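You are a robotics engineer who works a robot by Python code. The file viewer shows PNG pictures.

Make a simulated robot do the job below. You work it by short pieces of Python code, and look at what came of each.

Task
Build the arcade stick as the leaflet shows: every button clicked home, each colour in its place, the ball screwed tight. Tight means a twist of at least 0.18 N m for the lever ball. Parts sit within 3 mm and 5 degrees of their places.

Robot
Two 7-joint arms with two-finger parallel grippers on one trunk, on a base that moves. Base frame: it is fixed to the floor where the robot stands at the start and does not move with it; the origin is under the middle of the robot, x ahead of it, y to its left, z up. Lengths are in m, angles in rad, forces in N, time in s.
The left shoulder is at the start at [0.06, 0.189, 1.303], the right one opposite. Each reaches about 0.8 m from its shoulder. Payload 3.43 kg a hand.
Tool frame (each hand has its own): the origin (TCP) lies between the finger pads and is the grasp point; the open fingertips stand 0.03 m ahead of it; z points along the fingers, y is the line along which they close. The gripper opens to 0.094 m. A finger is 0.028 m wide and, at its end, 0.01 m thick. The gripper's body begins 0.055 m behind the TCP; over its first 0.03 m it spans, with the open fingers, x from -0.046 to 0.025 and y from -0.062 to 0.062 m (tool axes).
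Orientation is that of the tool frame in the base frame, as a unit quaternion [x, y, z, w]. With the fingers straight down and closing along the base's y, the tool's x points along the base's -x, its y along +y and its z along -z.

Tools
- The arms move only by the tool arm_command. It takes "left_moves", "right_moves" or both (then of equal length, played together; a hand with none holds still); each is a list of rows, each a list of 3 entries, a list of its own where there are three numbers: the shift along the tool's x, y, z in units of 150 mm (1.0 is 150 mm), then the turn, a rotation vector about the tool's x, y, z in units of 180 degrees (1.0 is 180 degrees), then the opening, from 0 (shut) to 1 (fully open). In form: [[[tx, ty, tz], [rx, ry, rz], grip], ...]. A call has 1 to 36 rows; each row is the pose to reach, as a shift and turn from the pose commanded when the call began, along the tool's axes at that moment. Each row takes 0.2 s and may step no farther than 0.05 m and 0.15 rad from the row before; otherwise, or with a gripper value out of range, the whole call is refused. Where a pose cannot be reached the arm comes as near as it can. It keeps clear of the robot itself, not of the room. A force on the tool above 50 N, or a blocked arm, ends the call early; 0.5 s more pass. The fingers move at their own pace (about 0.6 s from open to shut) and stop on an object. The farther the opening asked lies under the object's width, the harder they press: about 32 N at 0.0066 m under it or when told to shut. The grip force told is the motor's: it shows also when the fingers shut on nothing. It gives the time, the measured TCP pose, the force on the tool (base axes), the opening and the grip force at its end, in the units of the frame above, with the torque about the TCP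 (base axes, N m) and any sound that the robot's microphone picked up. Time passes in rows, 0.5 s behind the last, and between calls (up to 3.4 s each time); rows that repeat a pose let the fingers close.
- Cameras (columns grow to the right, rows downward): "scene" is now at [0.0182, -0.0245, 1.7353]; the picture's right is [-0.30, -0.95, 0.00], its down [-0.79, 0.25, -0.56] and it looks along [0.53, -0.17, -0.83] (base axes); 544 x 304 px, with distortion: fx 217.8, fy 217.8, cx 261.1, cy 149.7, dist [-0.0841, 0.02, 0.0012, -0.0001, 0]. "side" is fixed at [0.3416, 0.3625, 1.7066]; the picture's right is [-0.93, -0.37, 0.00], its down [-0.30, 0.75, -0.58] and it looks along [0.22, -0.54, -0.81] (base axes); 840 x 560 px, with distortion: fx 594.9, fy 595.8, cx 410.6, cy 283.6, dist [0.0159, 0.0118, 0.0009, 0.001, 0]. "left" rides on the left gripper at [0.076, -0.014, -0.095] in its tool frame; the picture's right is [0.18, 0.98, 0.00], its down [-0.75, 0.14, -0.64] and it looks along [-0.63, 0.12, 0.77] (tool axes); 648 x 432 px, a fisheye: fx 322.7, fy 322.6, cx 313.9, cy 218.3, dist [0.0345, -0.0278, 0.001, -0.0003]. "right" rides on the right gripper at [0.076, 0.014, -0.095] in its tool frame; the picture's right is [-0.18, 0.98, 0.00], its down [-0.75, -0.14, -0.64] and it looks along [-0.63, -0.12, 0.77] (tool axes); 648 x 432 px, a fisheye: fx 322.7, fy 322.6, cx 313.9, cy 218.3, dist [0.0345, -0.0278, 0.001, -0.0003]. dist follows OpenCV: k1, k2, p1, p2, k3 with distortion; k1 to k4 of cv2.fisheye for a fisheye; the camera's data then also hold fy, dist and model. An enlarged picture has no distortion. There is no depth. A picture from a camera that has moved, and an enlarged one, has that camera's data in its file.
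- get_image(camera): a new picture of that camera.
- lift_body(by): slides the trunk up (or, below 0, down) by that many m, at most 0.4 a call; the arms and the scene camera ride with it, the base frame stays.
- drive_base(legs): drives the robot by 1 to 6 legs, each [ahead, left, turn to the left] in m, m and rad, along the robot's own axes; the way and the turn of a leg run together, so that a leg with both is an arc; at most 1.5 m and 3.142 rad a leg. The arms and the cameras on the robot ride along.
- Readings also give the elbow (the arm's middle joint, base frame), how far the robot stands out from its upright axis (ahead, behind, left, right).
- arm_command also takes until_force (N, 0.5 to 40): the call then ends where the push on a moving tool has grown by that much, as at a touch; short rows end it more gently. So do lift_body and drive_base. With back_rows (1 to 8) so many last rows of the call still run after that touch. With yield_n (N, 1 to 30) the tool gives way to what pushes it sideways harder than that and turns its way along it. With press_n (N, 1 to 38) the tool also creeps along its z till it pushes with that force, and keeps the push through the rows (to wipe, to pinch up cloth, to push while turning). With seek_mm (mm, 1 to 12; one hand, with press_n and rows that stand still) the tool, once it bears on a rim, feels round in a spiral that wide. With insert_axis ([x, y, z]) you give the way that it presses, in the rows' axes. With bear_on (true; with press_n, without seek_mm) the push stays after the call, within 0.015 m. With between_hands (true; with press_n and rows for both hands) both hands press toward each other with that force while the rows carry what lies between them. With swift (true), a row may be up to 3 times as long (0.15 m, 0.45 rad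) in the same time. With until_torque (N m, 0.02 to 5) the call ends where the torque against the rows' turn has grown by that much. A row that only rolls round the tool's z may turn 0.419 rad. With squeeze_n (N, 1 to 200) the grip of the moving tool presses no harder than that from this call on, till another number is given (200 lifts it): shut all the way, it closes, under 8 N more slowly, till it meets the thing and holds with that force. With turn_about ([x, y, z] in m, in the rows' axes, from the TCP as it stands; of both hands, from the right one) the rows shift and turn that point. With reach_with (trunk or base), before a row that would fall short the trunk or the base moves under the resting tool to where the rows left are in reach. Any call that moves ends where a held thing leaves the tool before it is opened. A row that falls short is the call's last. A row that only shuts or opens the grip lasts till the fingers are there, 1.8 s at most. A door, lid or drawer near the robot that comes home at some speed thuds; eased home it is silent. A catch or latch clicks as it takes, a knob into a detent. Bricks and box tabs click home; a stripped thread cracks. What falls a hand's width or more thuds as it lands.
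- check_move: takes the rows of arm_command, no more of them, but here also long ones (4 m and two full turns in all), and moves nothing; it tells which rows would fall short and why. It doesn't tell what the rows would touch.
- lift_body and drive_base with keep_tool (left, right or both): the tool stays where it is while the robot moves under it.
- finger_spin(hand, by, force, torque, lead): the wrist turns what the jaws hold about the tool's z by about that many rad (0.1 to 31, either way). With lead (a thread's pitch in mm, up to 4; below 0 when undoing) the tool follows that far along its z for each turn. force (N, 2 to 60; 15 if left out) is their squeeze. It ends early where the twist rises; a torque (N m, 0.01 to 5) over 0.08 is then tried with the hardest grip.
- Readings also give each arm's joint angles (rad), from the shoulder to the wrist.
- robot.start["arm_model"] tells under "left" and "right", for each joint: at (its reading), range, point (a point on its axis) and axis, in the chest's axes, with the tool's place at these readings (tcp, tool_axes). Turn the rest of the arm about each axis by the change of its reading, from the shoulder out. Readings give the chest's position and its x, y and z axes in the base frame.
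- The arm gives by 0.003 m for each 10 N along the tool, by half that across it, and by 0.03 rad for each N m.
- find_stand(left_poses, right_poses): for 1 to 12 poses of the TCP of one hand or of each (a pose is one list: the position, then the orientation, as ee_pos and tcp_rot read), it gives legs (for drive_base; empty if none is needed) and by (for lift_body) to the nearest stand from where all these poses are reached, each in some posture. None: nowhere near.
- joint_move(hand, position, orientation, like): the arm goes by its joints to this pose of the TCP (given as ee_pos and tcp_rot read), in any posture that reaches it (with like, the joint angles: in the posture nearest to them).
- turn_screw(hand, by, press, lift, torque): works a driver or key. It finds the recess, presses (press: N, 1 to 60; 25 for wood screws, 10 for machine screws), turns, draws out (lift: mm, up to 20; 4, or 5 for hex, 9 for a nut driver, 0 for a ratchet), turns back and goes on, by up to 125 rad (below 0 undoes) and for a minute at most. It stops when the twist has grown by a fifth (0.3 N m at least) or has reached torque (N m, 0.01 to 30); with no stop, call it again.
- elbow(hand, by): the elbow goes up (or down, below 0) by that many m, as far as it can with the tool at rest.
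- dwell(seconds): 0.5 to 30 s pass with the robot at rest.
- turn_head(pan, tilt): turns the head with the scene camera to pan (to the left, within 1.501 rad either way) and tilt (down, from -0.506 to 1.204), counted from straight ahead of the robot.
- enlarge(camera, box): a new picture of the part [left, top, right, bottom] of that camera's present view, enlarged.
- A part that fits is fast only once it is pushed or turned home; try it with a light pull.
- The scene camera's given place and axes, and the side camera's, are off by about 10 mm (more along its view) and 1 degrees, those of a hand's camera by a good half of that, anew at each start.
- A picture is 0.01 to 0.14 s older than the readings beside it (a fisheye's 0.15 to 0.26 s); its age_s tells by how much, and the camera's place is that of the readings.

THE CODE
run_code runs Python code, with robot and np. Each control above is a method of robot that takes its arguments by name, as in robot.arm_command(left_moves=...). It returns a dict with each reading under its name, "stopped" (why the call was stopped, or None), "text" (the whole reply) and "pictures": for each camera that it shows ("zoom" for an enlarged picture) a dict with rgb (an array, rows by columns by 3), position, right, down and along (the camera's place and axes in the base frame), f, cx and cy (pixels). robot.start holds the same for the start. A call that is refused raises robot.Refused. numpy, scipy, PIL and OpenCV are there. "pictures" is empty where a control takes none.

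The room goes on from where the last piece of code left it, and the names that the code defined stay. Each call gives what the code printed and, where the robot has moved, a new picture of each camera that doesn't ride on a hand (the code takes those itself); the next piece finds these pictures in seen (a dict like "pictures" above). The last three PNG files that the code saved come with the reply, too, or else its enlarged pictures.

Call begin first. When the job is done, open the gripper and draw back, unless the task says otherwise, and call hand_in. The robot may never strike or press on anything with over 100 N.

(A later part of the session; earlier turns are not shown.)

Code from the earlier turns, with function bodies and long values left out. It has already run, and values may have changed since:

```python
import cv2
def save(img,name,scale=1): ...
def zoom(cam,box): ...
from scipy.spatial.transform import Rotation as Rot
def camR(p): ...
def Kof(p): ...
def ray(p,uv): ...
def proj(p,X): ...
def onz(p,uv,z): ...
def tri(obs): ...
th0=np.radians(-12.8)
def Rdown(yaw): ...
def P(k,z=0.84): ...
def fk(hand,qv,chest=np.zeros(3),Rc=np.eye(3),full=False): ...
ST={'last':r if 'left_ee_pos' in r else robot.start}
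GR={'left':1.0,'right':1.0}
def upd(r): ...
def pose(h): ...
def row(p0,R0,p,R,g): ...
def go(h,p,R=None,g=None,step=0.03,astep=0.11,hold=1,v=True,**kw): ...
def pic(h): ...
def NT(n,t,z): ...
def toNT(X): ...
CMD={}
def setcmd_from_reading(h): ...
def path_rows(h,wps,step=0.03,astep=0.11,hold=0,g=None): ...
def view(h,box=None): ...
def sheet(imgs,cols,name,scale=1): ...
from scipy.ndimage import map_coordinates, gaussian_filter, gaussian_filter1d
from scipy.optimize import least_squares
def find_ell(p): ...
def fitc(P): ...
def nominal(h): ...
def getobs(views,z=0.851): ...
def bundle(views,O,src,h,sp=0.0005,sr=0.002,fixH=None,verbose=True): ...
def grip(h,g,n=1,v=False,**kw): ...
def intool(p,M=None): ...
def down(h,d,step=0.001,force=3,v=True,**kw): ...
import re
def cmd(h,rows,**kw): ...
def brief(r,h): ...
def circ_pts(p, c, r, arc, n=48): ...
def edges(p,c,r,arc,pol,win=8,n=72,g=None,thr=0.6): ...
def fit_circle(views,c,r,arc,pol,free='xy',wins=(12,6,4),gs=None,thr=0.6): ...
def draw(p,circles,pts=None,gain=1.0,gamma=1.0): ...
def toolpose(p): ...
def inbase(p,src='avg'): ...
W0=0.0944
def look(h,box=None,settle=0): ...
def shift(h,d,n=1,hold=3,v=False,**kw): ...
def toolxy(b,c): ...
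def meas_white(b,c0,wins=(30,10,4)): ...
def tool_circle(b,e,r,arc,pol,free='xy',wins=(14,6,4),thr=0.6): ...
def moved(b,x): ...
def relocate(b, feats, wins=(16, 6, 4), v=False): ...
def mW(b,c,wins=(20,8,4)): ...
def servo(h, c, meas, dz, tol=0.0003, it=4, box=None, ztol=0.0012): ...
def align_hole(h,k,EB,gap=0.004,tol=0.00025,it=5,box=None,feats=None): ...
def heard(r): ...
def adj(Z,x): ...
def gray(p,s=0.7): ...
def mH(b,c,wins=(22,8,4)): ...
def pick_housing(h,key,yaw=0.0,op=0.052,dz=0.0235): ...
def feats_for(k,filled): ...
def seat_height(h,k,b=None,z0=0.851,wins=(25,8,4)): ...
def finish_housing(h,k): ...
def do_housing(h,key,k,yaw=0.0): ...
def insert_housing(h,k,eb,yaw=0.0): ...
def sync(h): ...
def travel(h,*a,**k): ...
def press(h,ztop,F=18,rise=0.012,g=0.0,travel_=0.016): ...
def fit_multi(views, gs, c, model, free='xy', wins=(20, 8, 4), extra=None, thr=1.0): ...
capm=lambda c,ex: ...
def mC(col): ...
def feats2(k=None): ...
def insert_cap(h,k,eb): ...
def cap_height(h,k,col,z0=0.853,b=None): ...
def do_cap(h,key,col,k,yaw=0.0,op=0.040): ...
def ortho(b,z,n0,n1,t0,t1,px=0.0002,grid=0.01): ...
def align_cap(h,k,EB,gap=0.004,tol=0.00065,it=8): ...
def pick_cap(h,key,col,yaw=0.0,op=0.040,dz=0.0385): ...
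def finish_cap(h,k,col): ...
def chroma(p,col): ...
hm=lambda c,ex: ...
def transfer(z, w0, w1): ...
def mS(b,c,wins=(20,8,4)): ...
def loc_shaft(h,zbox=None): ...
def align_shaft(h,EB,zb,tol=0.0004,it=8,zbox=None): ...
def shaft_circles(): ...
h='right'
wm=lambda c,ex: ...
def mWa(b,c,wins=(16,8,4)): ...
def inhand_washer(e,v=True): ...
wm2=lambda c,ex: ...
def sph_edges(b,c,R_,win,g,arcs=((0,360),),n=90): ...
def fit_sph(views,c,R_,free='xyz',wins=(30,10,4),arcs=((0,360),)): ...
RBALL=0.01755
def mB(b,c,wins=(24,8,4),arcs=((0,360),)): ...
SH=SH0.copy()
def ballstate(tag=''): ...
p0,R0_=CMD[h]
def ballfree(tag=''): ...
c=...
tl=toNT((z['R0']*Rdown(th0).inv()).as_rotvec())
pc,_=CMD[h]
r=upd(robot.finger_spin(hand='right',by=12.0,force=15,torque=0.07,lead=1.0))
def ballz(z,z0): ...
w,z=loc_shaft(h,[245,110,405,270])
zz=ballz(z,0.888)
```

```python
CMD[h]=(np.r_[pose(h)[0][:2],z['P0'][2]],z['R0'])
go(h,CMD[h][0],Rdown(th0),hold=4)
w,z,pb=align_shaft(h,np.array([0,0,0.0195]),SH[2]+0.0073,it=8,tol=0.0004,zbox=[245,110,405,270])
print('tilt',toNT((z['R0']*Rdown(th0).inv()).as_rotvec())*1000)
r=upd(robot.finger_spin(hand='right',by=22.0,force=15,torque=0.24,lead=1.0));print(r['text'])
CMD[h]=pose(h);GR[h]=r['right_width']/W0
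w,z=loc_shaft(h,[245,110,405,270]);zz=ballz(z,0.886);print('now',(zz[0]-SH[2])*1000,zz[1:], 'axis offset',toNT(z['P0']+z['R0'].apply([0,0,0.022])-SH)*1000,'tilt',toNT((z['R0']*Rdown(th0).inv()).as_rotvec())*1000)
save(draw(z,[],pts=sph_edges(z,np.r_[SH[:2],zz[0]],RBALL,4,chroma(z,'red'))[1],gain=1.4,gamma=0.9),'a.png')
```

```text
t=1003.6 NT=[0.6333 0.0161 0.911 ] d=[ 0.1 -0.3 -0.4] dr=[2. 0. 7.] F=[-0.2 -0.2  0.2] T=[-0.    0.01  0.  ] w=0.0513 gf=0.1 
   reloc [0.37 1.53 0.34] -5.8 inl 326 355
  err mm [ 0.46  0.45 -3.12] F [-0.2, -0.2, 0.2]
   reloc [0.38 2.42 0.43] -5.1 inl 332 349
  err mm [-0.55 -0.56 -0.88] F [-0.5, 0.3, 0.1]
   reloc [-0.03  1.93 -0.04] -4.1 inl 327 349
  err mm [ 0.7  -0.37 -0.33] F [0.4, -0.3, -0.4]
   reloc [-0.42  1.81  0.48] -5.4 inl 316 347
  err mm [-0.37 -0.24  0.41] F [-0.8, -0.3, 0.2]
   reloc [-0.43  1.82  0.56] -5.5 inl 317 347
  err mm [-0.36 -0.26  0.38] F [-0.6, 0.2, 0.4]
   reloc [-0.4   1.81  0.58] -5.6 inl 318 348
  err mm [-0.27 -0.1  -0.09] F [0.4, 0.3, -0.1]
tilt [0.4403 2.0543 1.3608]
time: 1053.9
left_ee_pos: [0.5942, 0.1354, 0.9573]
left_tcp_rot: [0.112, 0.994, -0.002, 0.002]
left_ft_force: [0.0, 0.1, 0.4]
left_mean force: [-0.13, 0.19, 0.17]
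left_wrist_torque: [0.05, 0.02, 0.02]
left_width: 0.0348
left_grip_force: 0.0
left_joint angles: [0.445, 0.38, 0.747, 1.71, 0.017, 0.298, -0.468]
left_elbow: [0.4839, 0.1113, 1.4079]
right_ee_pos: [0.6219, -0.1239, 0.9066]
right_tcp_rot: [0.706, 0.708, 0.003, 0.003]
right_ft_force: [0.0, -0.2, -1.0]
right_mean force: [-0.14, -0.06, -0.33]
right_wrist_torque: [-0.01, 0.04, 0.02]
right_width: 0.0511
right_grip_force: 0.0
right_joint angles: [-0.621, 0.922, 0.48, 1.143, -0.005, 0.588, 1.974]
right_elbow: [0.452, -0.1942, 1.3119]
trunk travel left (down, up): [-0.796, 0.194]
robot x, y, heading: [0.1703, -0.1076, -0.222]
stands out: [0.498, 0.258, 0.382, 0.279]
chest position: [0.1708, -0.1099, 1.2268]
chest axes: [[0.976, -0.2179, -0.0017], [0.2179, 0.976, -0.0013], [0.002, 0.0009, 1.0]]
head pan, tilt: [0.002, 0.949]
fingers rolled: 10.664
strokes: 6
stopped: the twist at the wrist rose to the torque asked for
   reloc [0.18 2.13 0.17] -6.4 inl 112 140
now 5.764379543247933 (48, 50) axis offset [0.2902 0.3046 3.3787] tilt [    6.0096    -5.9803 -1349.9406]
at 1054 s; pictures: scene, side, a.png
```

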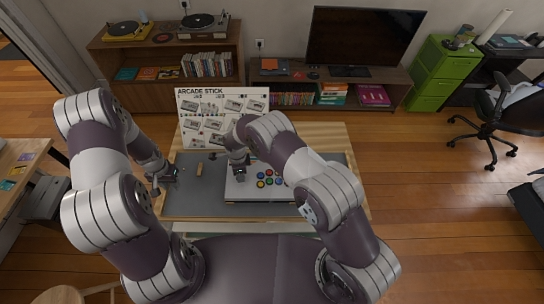

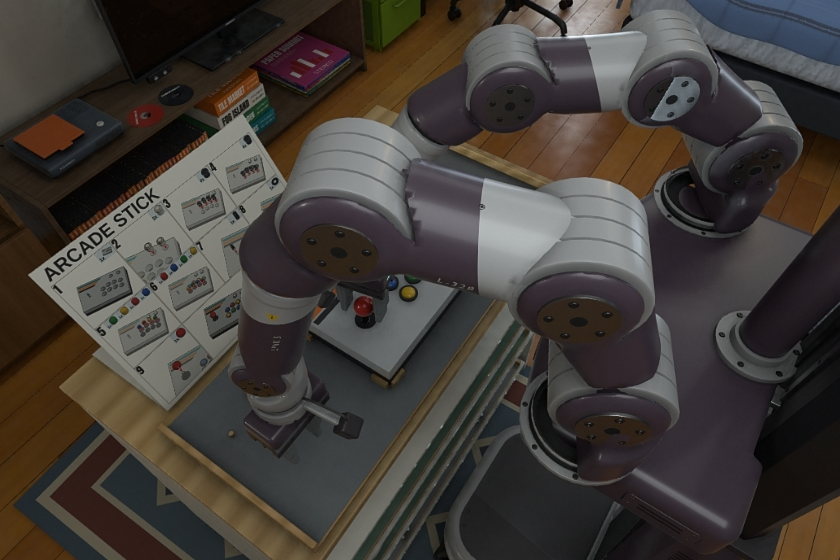

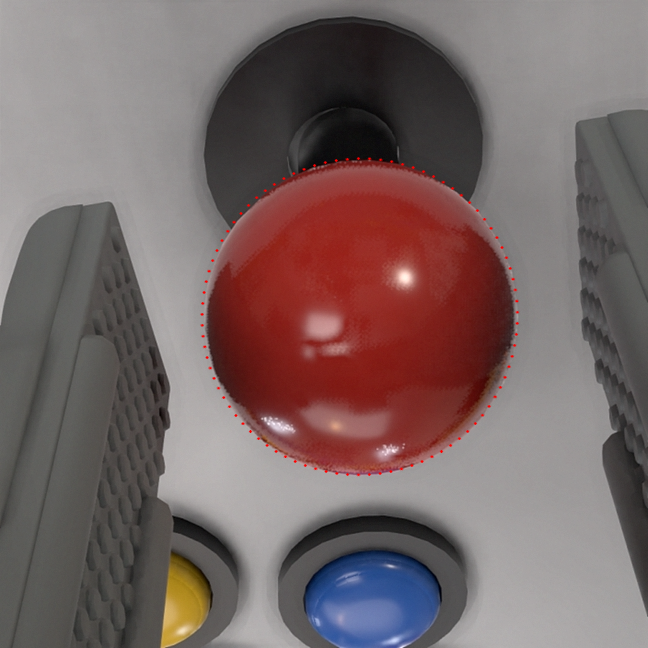

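```python
def tz(n=4):
    v=[]
    for _ in range(n):
        r=upd(robot.dwell(seconds=0.5));v.append(r['right_wrist_torque'][2])
    return np.mean(v),r
t0,_=tz(5);print('zero',t0)
grip(h,0.0,n=4,v=True,squeeze_n=200)
t1,r=tz(4);print('gripped',t1,r['right_joint angles'][6])
tot=0
for k in range(22):
    da=0.006
    r=cmd(h,[[[0,0,0],[0,0,da/np.pi],0.0]]*2);tot+=da
    hd=heard(r);t,r2=tz(3);print(round(tot,3),'Tz',round(t-t0,3),'q7',r2['right_joint angles'][6],'F',r2['right_ft_force'],hd,heard(r2),r['stopped'])
    if t-t0>0.22 or hd or r['stopped']: break
```

```text
zero -0.012
t=1057.6 NT=[0.6339 0.0169 0.9063] d=[ 0.  -0.1 -0.3] dr=[-1.  3.  0.] F=[ 0.   1.6 -0.1] T=[ 0.05 -0.06 -0.03] w=0.0331 gf=32.2 
gripped -0.0225 1.976
0.006 Tz 0.005 q7 1.976 F [0.2, 0.8, 0.4] [] [] None
0.012 Tz 0.089 q7 1.984 F [0.3, 0.1, 0.2] [] [] None
0.018 Tz 0.095 q7 1.991 F [0.7, 0.2, 0.3] [] [] None
0.024 Tz 0.115 q7 1.983 F [0.3, 0.2, 0.6] [] [] None
0.03 Tz 0.045 q7 1.983 F [0.3, 1.5, -0.4] [] [] None
0.036 Tz 0.115 q7 1.991 F [1.4, 0.0, 2.1] [] [] None
0.042 Tz 0.075 q7 1.998 F [0.2, 0.6, 1.9] [] [] None
0.048 Tz 0.099 q7 2.007 F [0.8, 0.2, 2.6] [] [] None
0.054 Tz 0.099 q7 2.014 F [0.7, 0.7, 1.1] [] [] None
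0.06 Tz 0.092 q7 2.026 F [-0.1, -2.4, 0.1] [] [] None
0.066 Tz 0.075 q7 2.037 F [-0.6, -3.1, 1.2] [] [] None
0.072 Tz 0.085 q7 2.047 F [0.7, -2.9, 0.7] [] [] None
0.078 Tz 0.099 q7 2.044 F [0.4, -3.4, -0.8] [] [] None
0.084 Tz 0.085 q7 2.049 F [-0.3, -0.4, -0.9] [] [] None
0.09 Tz 0.065 q7 2.051 F [-0.3, -0.2, 0.3] [] [] None
0.096 Tz 0.099 q7 2.058 F [0.4, 0.9, 0.7] [] [] None
0.102 Tz 0.102 q7 2.065 F [0.1, 0.3, 0.0] [] [] None
0.108 Tz 0.079 q7 2.073 F [0.2, 1.1, -0.8] [] [] None
0.114 Tz 0.085 q7 2.086 F [-0.5, -3.4, -0.5] [] [] None
0.12 Tz 0.109 q7 2.091 F [0.3, 1.5, 0.3] [] [] None
0.126 Tz 0.105 q7 2.089 F [-0.1, -2.8, -0.8] [] [] None
0.132 Tz 0.089 q7 2.094 F [0.0, 0.5, -0.7] [] [] None
at 1104 s; pictures: scene, side
```

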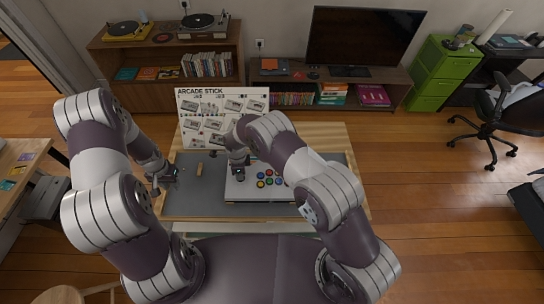

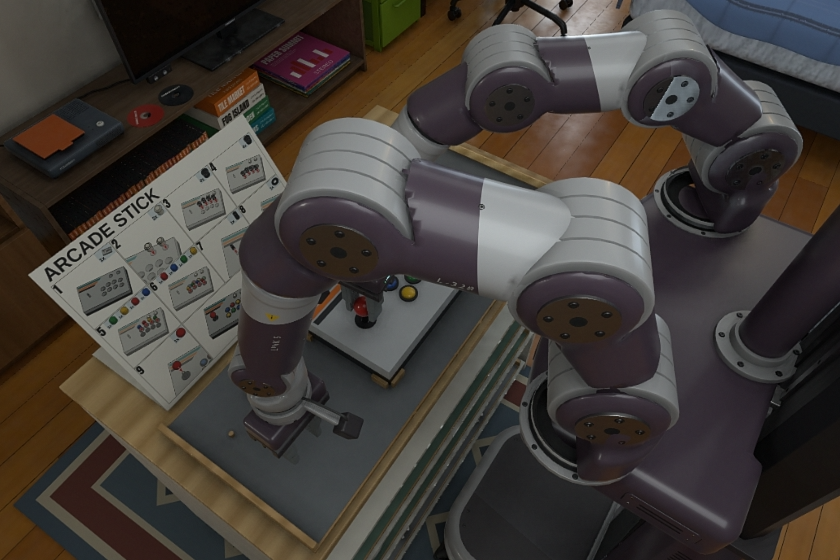

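```python
print([upd(robot.dwell(seconds=1.0))['right_wrist_torque'][2] for _ in range(8)],ST['last']['right_joint angles'][6])
q0=ST['last']['right_joint angles'][6]
rows=[[[0,0,0],[0,0,float(0.015*i/np.pi)],0.0] for i in range(1,21)]
r=cmd(h,rows,until_torque=0.14);print(r['stopped'],heard(r),r['right_wrist_torque'],r['right_ft_force'],r['right_joint angles'][6]-q0)
print([upd(robot.dwell(seconds=0.5))['right_wrist_torque'][2] for _ in range(6)],ST['last']['right_joint angles'][6]-q0)
```

```text
[0.06, 0.05, 0.05, 0.05, 0.0, 0.02, 0.01, 0.03] 2.096
stopped in row 3 (right hand): the torque grew by the amount asked; the commanded pose is now the measured one [] [0.0, -0.05, -0.07] [0.7, 0.6, -0.2] 0.01200000000000001
[-0.04, -0.02, 0.0, -0.04, -0.01, -0.05] 0.01100000000000012
at 1116 s; pictures: scene, side
```

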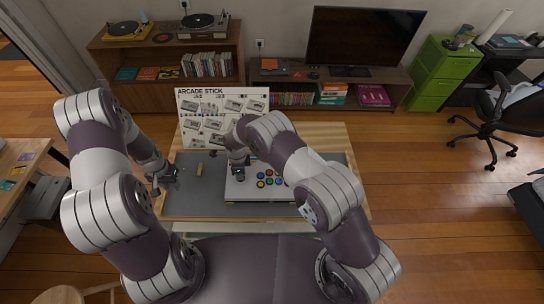

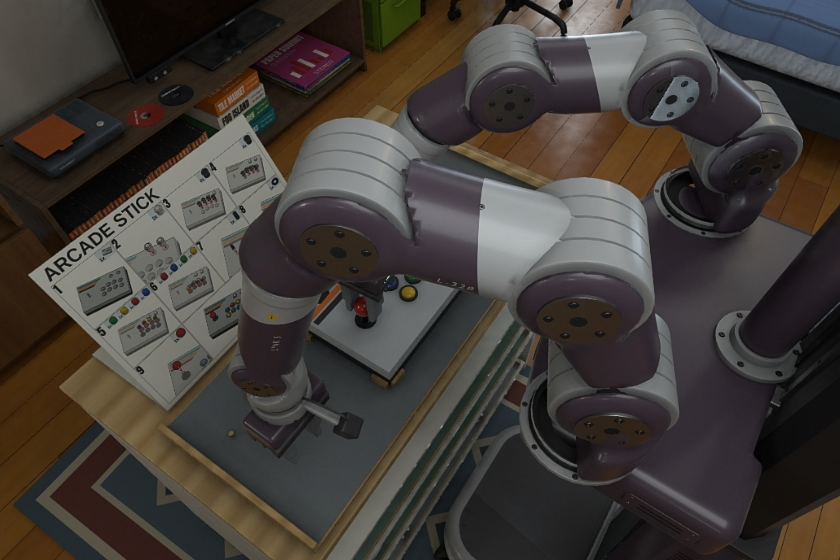

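```python
t,_=tz(4);print('start',t)
q0=ST['last']['right_joint angles'][6]
rows=[[[0,0,0],[0,0,float(0.004*i/np.pi)],0.0] for i in range(1,37)]
r=cmd(h,rows,until_torque=0.25);print(r['stopped'],heard(r),r['right_wrist_torque'],r['right_ft_force'],r['right_joint angles'][6]-q0)
```

```text
start -0.0475
None [] [0.0, -0.03, 0.12] [0.5, 0.9, 0.0] 0.1389999999999998
at 1130 s; pictures: scene, side
```

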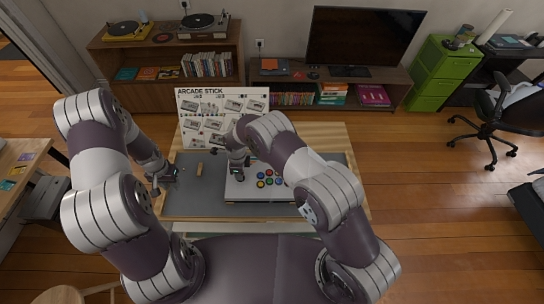

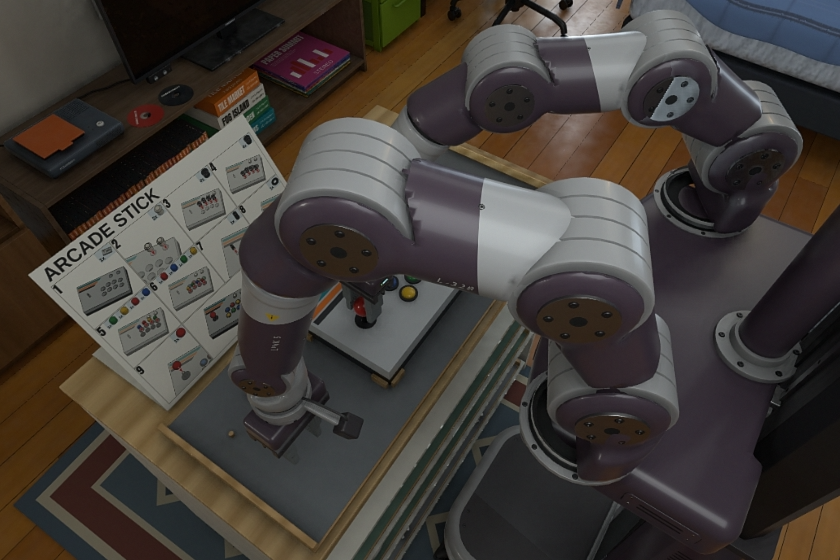

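```python
def outline():
    p=view(h,[270,140,390,260]);b=inbase(p)
    c=b['P0']+b['R0'].apply([0,0,0.0197]);c,_,i=fit_sph([b],c,RBALL,'xy',(30,10),((-60,60),(120,240)))
    g=-gaussian_filter(b['rgb'].astype(float)[...,1],1.0)
    pts,q=sph_edges(b,c,RBALL,7,g,((0,360),),n=360)
    return b,pts
O=[outline()]
def step_turn(da,n,lim):
    q0=ST['last']['right_joint angles'][6]
    rows=[[[0,0,0],[0,0,float(da*i/n/np.pi)],0.0] for i in range(1,n+1)]
    r=cmd(h,rows,until_torque=lim);T=[r['right_wrist_torque'][2]]+[upd(robot.dwell(seconds=0.5))['right_wrist_torque'][2] for _ in range(2)]
    print('turned',round(ST['last']['right_joint angles'][6]-q0,3),'q7',ST['last']['right_joint angles'][6],'Tz',T,'F',r['right_ft_force'],'w',r['right_width'],r['stopped'],heard(r))
    return r,np.mean(T)
for k in range(3):
    r,t=step_turn(0.1,12,0.2);O.append(outline())
    if r['stopped'] or t>0.21: break
sheet([draw(b,[],gain=1.6,gamma=0.8) for b,_ in O],2,'a.png',0.95)
```

```text
turned 0.107 q7 2.353 Tz [0.23, 0.09, 0.07] F [0.2, 0.6, 0.5] w 0.0331 None []
turned 0.089 q7 2.442 Tz [0.12, 0.08, 0.1] F [0.2, -0.4, 0.2] w 0.0331 None []
turned 0.075 q7 2.517 Tz [-0.04, -0.07, 0.03] F [-0.4, 0.3, 0.7] w 0.0331 stopped in row 9 (right hand): the torque grew by the amount asked; the commanded pose is now the measured one []
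at 1144 s; pictures: scene, side, a.png
```

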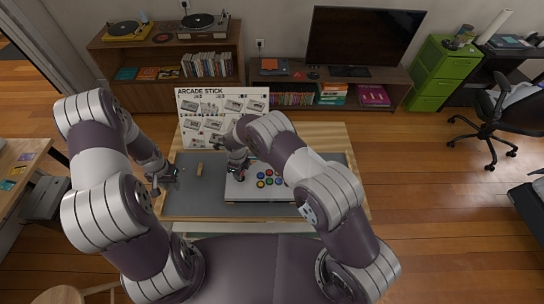

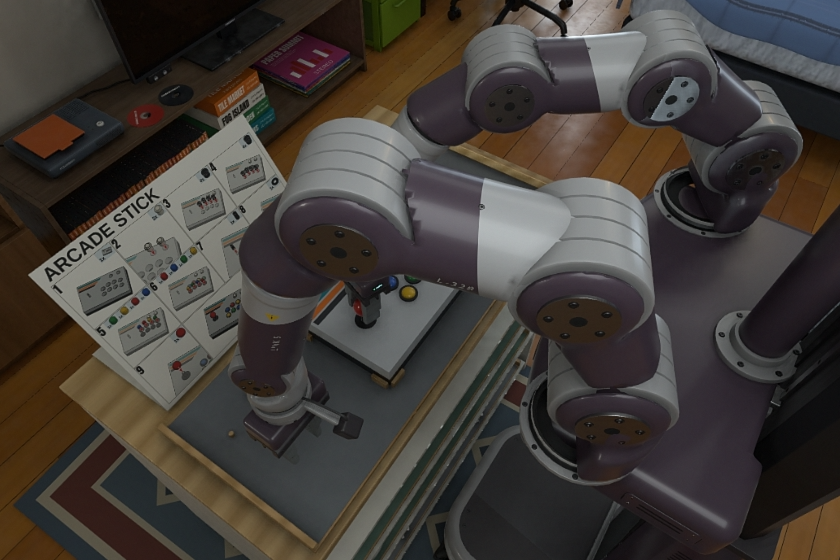

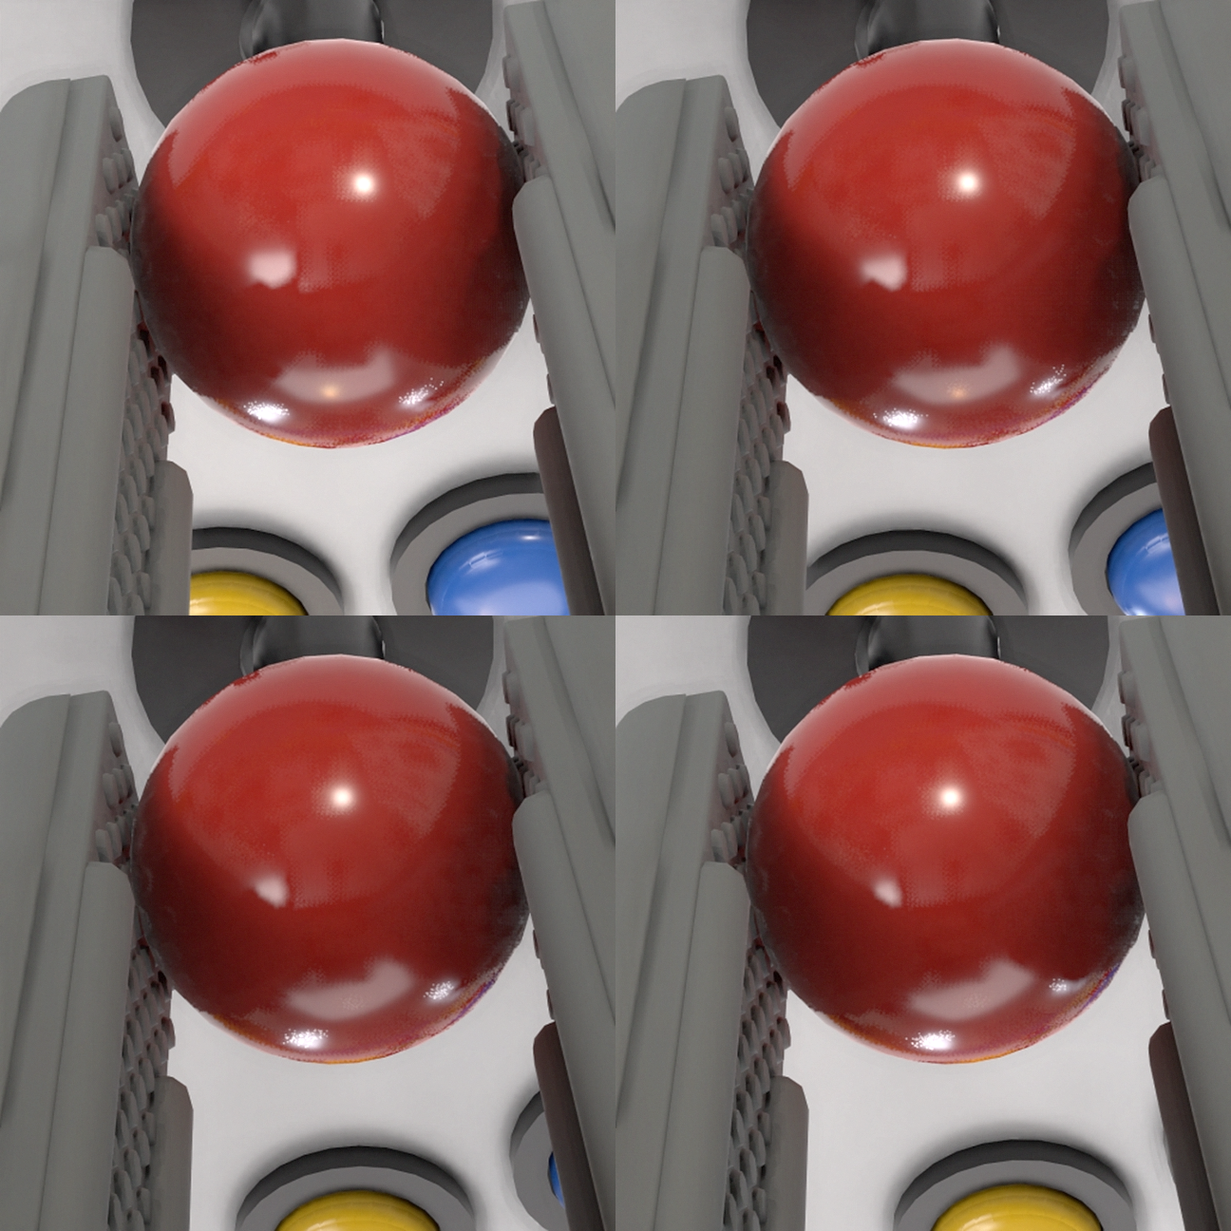

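```python
def prof(b):
    I=b['rgb'].astype(float);g=gaussian_filter(I[...,0],0.8)
    c0=np.array([351.,256.]);angs=np.radians(np.linspace(-42,42,169));rs=np.arange(195,235,0.1);out=[]
    for a in angs:
        v=map_coordinates(g,[c0[1]-rs*np.cos(a),c0[0]+rs*np.sin(a)],order=1);d=gaussian_filter1d(v,8,order=1);out.append(rs[np.argmin(d)])
    out=np.array(out);A_=np.c_[np.ones(len(angs)),np.cos(angs),np.sin(angs)];return out-A_@np.linalg.lstsq(A_,out,rcond=None)[0]
PR=[prof(b) for b,_ in O]
im=np.full((520,1020,3),255,np.uint8)
for j,pr in enumerate(PR):
    pts=np.c_[np.arange(len(pr))*6+5,70+j*120-gaussian_filter1d(pr,1)*45].astype(np.int32);cv2.polylines(im,[pts],False,[(255,0,0),(0,140,0),(0,0,255),(0,0,0)][j],2)
save(im,'a.png');print(np.round(np.corrcoef(PR),2))
```

```text
[[1.   0.86 0.76 0.76]
 [0.86 1.   0.88 0.87]
 [0.76 0.88 1.   0.92]
 [0.76 0.87 0.92 1.  ]]
at 1144 s; pictures: a.png
```

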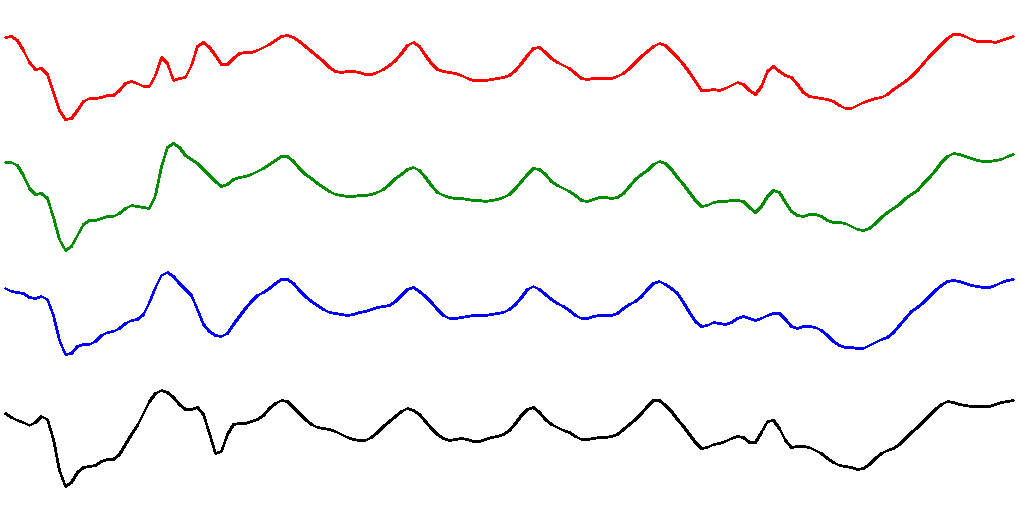

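```python
t,_=tz(8);print('start',t)
q0=ST['last']['right_joint angles'][6]
rows=[[[0,0,0],[0,0,float(0.004*i/np.pi)],0.0] for i in range(1,26)]
r=cmd(h,rows,until_torque=0.25);print(r['stopped'],heard(r),r['right_wrist_torque'],r['right_ft_force'],r['right_joint angles'][6]-q0,r['right_joint angles'][6])
```

```text
start -0.02375
stopped in row 25 (right hand): the torque grew by the amount asked; the commanded pose is now the measured one [] [0.03, -0.05, -0.02] [-0.1, 0.6, -1.0] 0.08400000000000007 2.601
at 1156 s; pictures: scene, side
```

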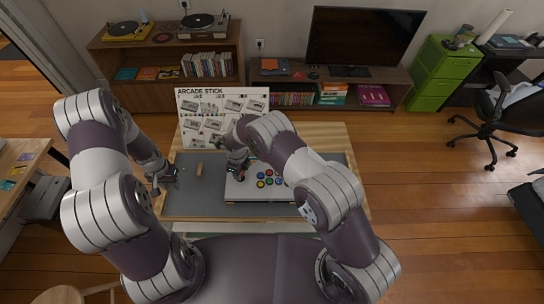

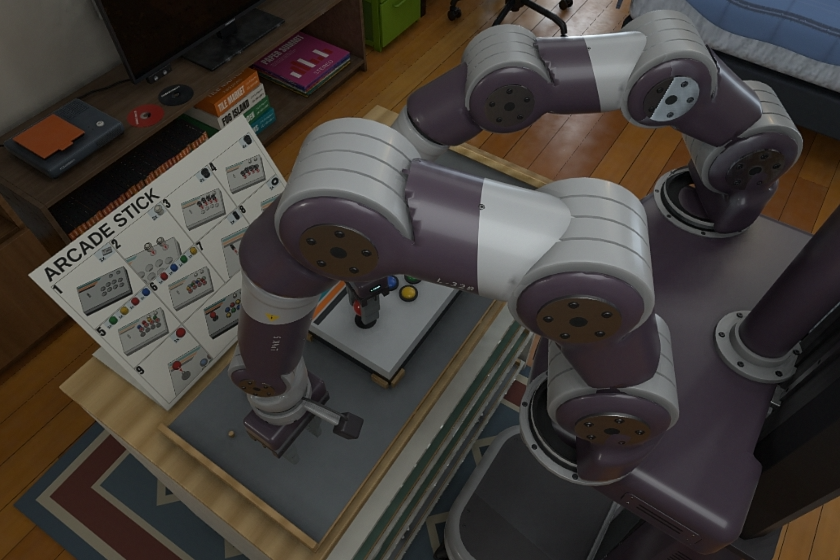

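```python
r,t=step_turn(0.18,30,0.33)
if not r['stopped']:
    # unload, then test again from rest
    cmd(h,[[[0,0,0],[0,0,-0.003/np.pi],0.0]]*2)
t,_=tz(10);print('start',t)
q0=ST['last']['right_joint angles'][6]
rows=[[[0,0,0],[0,0,float(0.004*i/np.pi)],0.0] for i in range(1,16)]
r=cmd(h,rows,until_torque=float(round(0.225-t,3)));print(r['stopped'],heard(r),r['right_wrist_torque'],r['right_ft_force'],r['right_joint angles'][6]-q0,r['right_joint angles'][6])
```

```text
turned 0.176 q7 2.777 Tz [0.15, 0.11, 0.1] F [0.2, -2.4, -0.5] w 0.0327 None []
start 0.089
stopped in row 15 (right hand): the torque grew by the amount asked; the commanded pose is now the measured one [] [-0.02, -0.02, -0.1] [0.0, 0.8, 2.2] 0.04700000000000015 2.826
at 1178 s; pictures: scene, side
```

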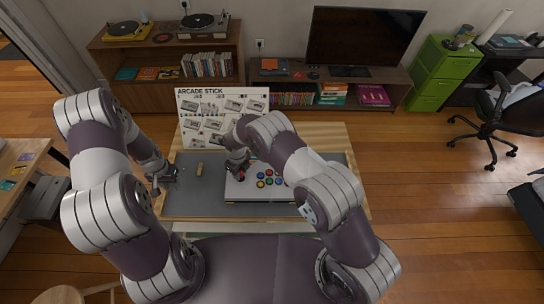

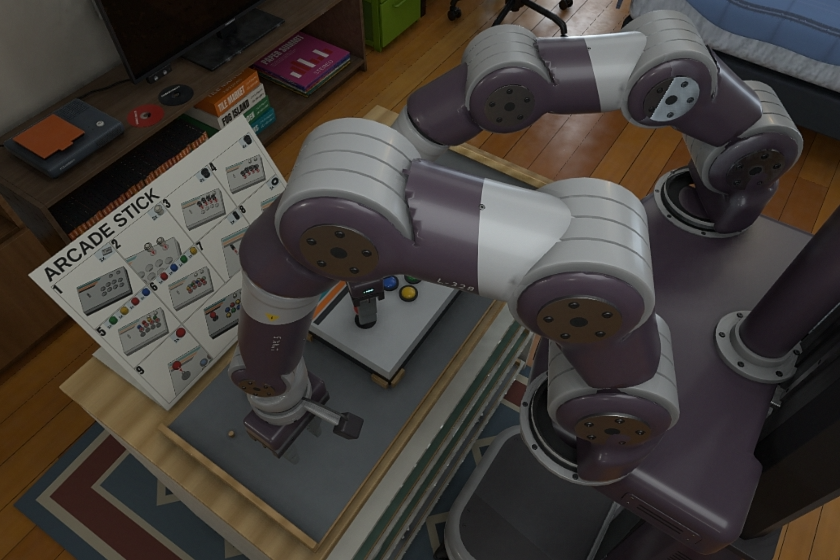

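```python
grip(h,0.047/W0,n=2,v=True)
pm,Rm=pose(h);CMD[h]=(pm,Rm)
go(h,pm,Rot.from_rotvec([0,0,1.1])*Rm,hold=0,v=False);go(h,pm,Rdown(th0),hold=5)
w,z,pb=align_shaft(h,np.array([0,0,0.0195]),SH[2]+0.0057,it=8,tol=0.0004,zbox=[245,110,405,270])
zz=ballz(z,0.8865);print('ball',(zz[0]-SH[2])*1000,zz[1:],'tilt',toNT((z['R0']*Rdown(th0).inv()).as_rotvec())*1000)
ZERO,_=tz(12);print('zero',ZERO)
grip(h,0.0,n=4,v=True)
ALLH=[]
def tz(n=4):
    v=[]
    for _ in range(n):
        r=upd(robot.dwell(seconds=0.5));v.append(r['right_wrist_torque'][2]);ALLH.extend(heard(r))
    return np.mean(v),r
def probe(w_,T,ang=0.035):
    t,_=tz(6);t-=ZERO;q0=ST['last']['right_joint angles'][6]
    n=int(min(36,max(6,round(ang/(w_*0.2)))));rows=[[[0,0,0],[0,0,float(w_*0.2*i/np.pi)],0.0] for i in range(1,n+1)]
    r=cmd(h,rows,until_torque=float(max(0.03,round(T-t,3))));ALLH.extend(heard(r))
    m=re.search(r'row (\d+)',r['stopped'] or '')
    print(f"speed {w_} T {T} base {t:.3f} -> row {m.group(1) if m else None}/{n} turned {r['right_joint angles'][6]-q0:.3f} q7 {r['right_joint angles'][6]} end Tz {r['right_wrist_torque'][2]} F {r['right_ft_force']}",ALLH)
for w_,T in [(0.005,0.15),(0.005,0.2),(0.02,0.2),(0.06,0.22)]: probe(w_,T,0.035 if w_<0.05 else 0.08)
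```

```text
t=1178.6 NT=[0.6333 0.0171 0.9059] d=[-0.7  0.3 -0.4] dr=[-2. -1.  8.] F=[ 0.2 -0.2  0.8] T=[-0.01 -0.    0.03] w=0.0467 gf=0.0 
t=1184.2 NT=[0.6336 0.0181 0.9038] d=[ 0.3  1.  -2.1] dr=[ 2.  2. -5.] F=[ 0.9  1.  -0.5] T=[0.01 0.03 0.01] w=0.0467 gf=0.0 
   reloc [0.09 1.08 1.34] -4.5 inl 317 347
  err mm [ 0.4  -0.38  0.55] F [1.1, 0.8, -0.5]
   reloc [-0.02  1.68  0.39] -4.7 inl 320 349
  err mm [ 0.45 -0.28  0.  ] F [-0.5, -0.2, -0.9]
   reloc [0.46 1.69 0.27] -4.9 inl 313 348
  err mm [-0.54 -0.18 -0.36] F [0.0, -0.9, -0.2]
   reloc [-0.13  2.01  0.29] -5.7 inl 327 351
  err mm [ 0.83  0.04 -0.64] F [-0.1, -0.1, 0.0]
   reloc [0.54 1.66 0.48] -4.6 inl 321 349
  err mm [-0.24  0.16 -1.03] F [-0.6, -0.2, -0.4]
ball 5.584314724749517 (49, 50) tilt [  3.5317   2.2787 -10.3108]
zero -0.014166666666666666
t=1195.1 NT=[0.6334 0.0177 0.906 ] d=[-0.7  1.1  0.1] dr=[ 5. -6. -5.] F=[ 0.1  3.8 -0.1] T=[ 0.03 -0.01 -0.06] w=0.033 gf=32.1 
speed 0.005 T 0.15 base 0.018 -> row 10/35 turned 0.003 q7 0.63 end Tz -0.02 F [0.4, 0.1, 0.2] []
speed 0.005 T 0.2 base -0.003 -> row None/35 turned 0.033 q7 0.663 end Tz 0.08 F [0.1, 1.0, -0.1] []
speed 0.02 T 0.2 base 0.113 -> row 3/9 turned 0.004 q7 0.667 end Tz -0.04 F [-0.5, -0.4, 1.0] []
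speed 0.06 T 0.22 base -0.004 -> row 3/7 turned 0.007 q7 0.674 end Tz -0.07 F [0.9, -0.3, 1.7] []
at 1221 s; pictures: scene, side, 1248_zoom.png, 1250_zoom.png, 1251_zoom.png
```

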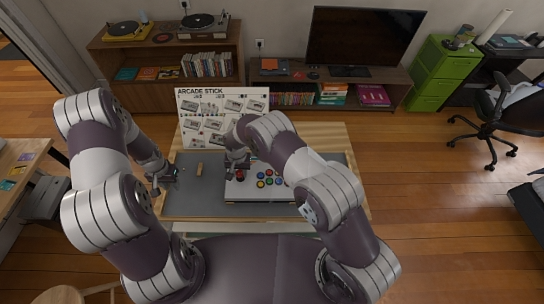

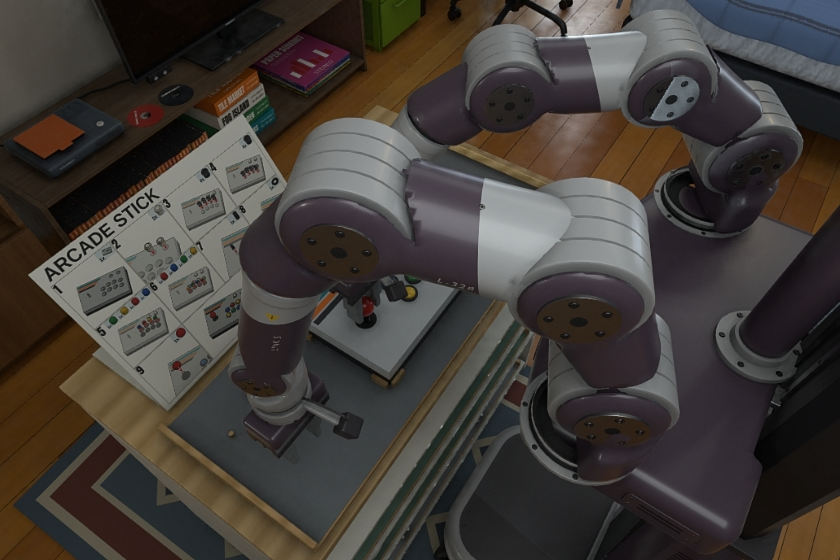

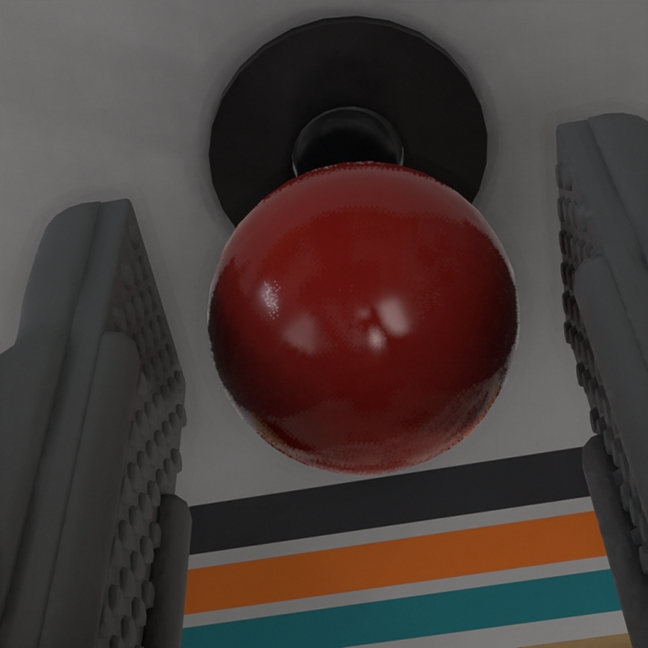

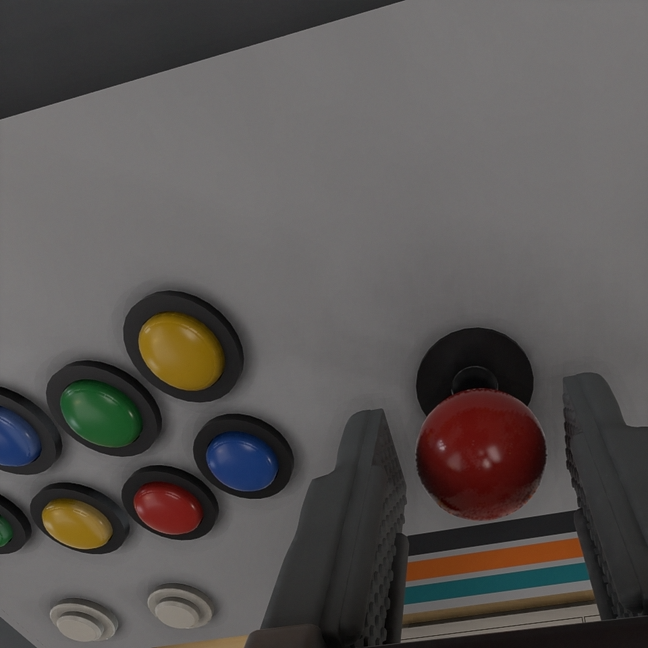

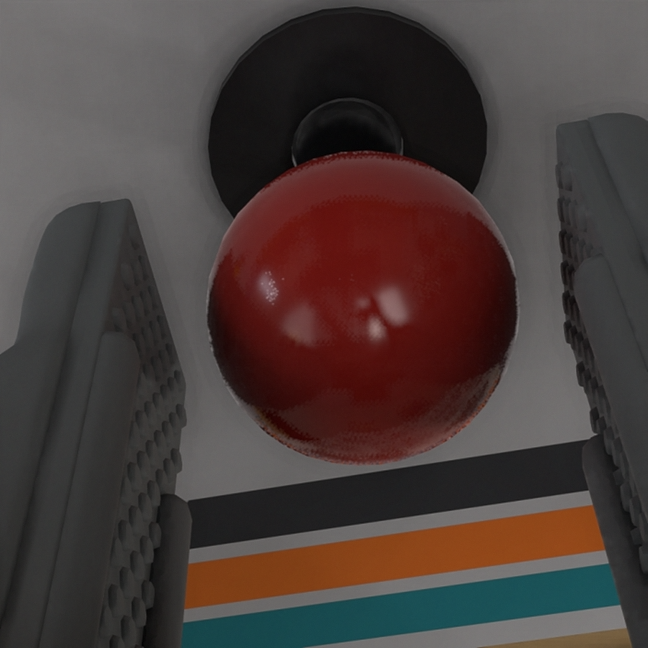

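```python
probe(0.07,0.27,0.10)
probe(0.07,0.33,0.10)
```

```text
speed 0.07 T 0.27 base -0.021 -> row 3/7 turned 0.005 q7 0.677 end Tz -0.06 F [-0.4, 0.6, 0.8] []
speed 0.07 T 0.33 base -0.044 -> row 7/7 turned 0.096 q7 0.77 end Tz -0.06 F [0.4, 0.9, 1.5] []
at 1231 s; pictures: scene, side
```

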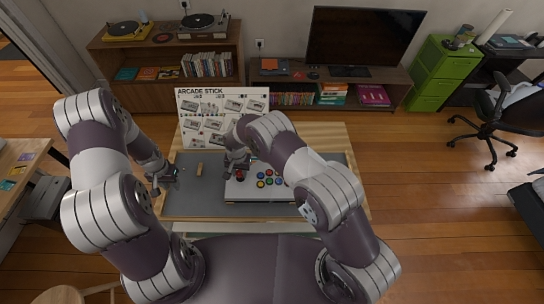

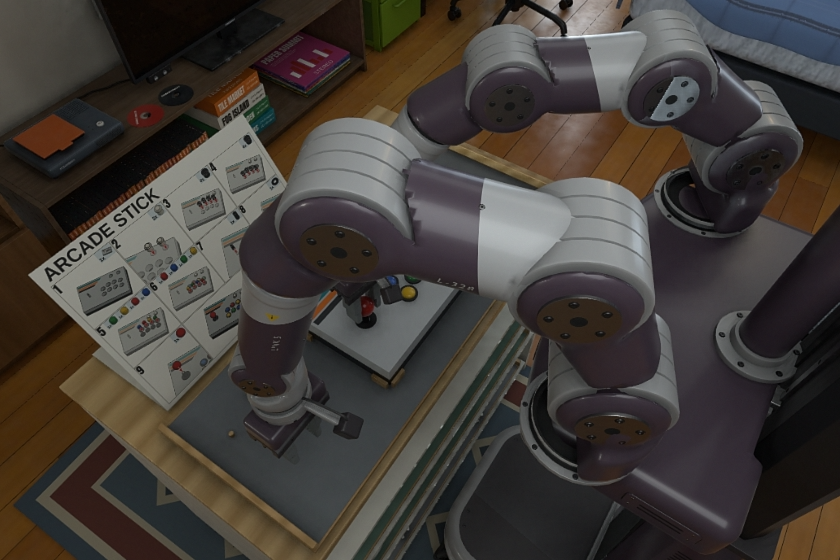

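```python
def static_level(k=6):
    out=[]
    for j in range(k+2):
        r=cmd(h,[[[0,0,0],[0,0,0.006/np.pi],0.0]]*2);ALLH.extend(heard(r))
        t,r2=tz(3)
        if j>=2: out.append(t-ZERO)
    print('q7',r2['right_joint angles'][6],'static',np.round(out,3),'mean',round(float(np.mean(out)),3),ALLH);return np.mean(out)
s1=static_level(8)
```

```text
q7 0.822 static [0.141 0.094 0.138 0.114 0.128 0.141 0.121 0.124] mean 0.125 []
at 1251 s; pictures: scene, side
```

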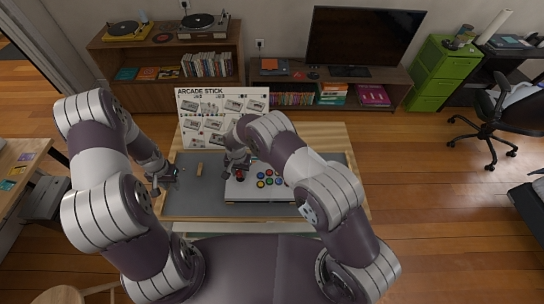

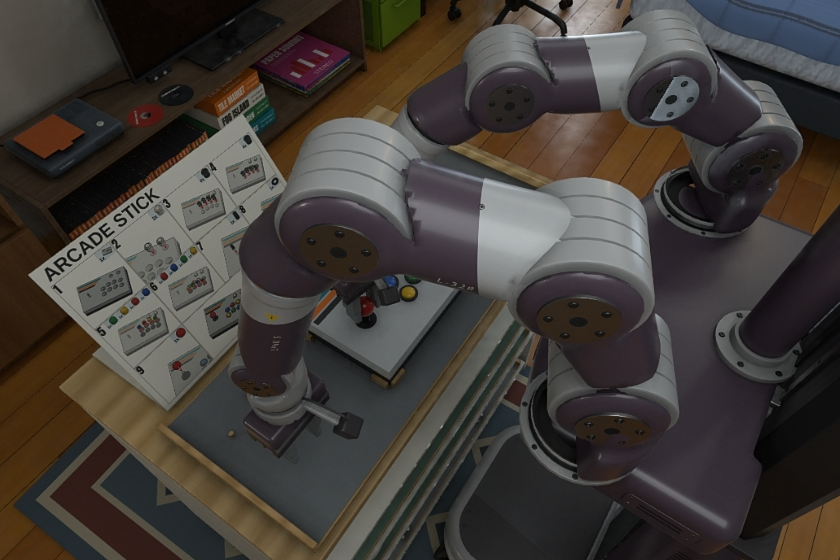

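```python
probe(0.15,0.42,0.18)
```

```text
speed 0.15 T 0.42 base 0.114 -> row 3/6 turned 0.030 q7 0.852 end Tz -0.09 F [-0.1, 0.3, -0.7] []
at 1255 s; pictures: scene, side
```

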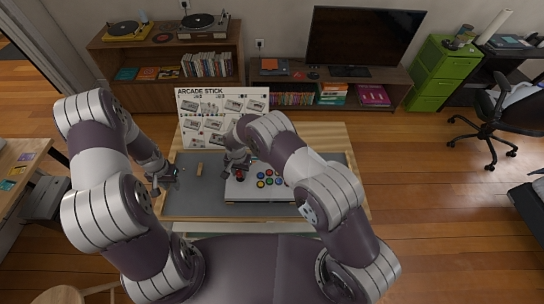

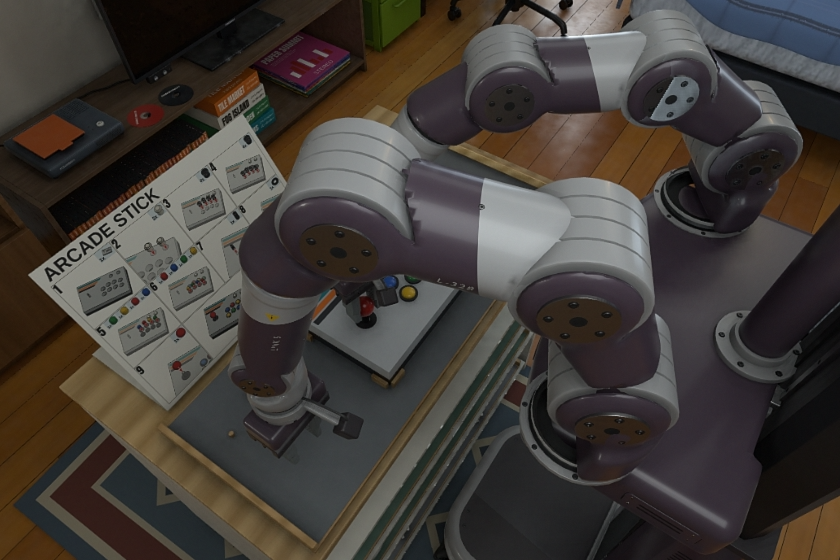

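```python
s2=static_level(8)
```

```text
q7 0.902 static [0.138 0.141 0.118 0.124 0.124 0.134 0.148 0.131] mean 0.132 []
at 1275 s; pictures: scene, side
```

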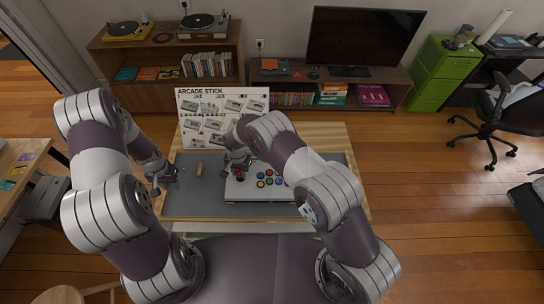

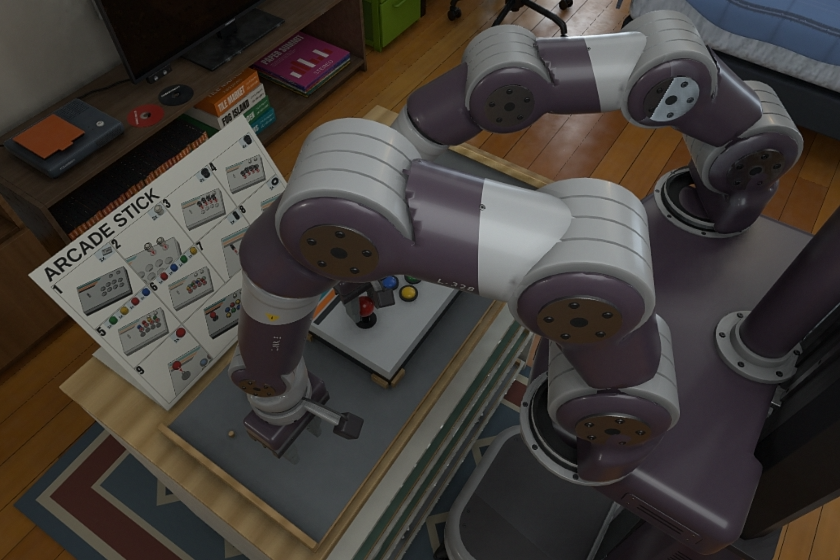

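```python
def peaks(b):
    I=b['rgb'].astype(float);g=gaussian_filter(I[...,0],0.8)
    c=b['P0']+b['R0'].apply([0,0,0.0197]);c,_,i=fit_sph([b],c,RBALL,'xy',(30,10),((-60,60),(120,240)))
    q=sph_edges(b,c,RBALL,4,chroma(b,'red'))[1];c0=q.mean(0);r0=np.linalg.norm(q[0]-c0)
    angs=np.radians(np.linspace(-21,21,85));rs=np.arange(r0-14,r0+14,0.1);out=[]
    for a in angs:
        v=map_coordinates(g,[c0[1]-rs*np.cos(a),c0[0]+rs*np.sin(a)],order=1);d=gaussian_filter1d(v,8,order=1);out.append(rs[np.argmin(d)])
    out=np.array(out);w=2*np.pi/np.radians(10.4)
    A_=np.c_[np.ones(len(angs)),angs,angs**2,np.cos(w*angs),np.sin(w*angs)];s=np.linalg.lstsq(A_,out,rcond=None)[0]
    return np.arctan2(s[4],s[3])/(2*np.pi)*np.radians(11.25),np.hypot(s[3],s[4])
def phase(): return peaks(look(h,[270,140,390,260]))
print([np.round(peaks(b),3) for b,_ in O])
def slip_test(F,da=0.08,n=2):
    grip(h,0.042/W0,n=2);grip(h,0.0,n=6,squeeze_n=F);t,r=tz(3);ph0=phase();q0=r['right_joint angles'][6]
    r=cmd(h,[[[0,0,0],[0,0,float(da*i/n/np.pi)],0.0] for i in range(1,n+1)]);ALLH.extend(heard(r))
    t1,r2=tz(4);ph1=phase()
    print(f"F {F} gf {r['right_grip_force']} w {r['right_width']} turned {r2['right_joint angles'][6]-q0:.3f} end {r['right_wrist_torque'][2]} rest {t1-ZERO:.3f} facet shift {ph1[0]-ph0[0]:.3f} amp {ph0[1]:.2f} {ph1[1]:.2f} F {r2['right_ft_force']}",ALLH)
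slip_test(3)
slip_test(7)
```

```text
[array([0.05 , 0.389]), array([0.047, 0.362]), array([0.045, 0.353]), array([0.044, 0.358])]
F 3 gf 3.2 w 0.0342 turned 0.084 end 0.0 rest 0.029 facet shift -0.080 amp 0.35 0.35 F [0.9, 0.7, 1.3] []
F 7 gf 7.0 w 0.0336 turned 0.068 end 0.06 rest 0.012 facet shift 0.112 amp 0.35 0.35 F [-1.6, 0.1, 2.3] []
at 1289 s; pictures: scene, side, 1410_zoom.png, 1416_zoom.png, 1422_zoom.png
```

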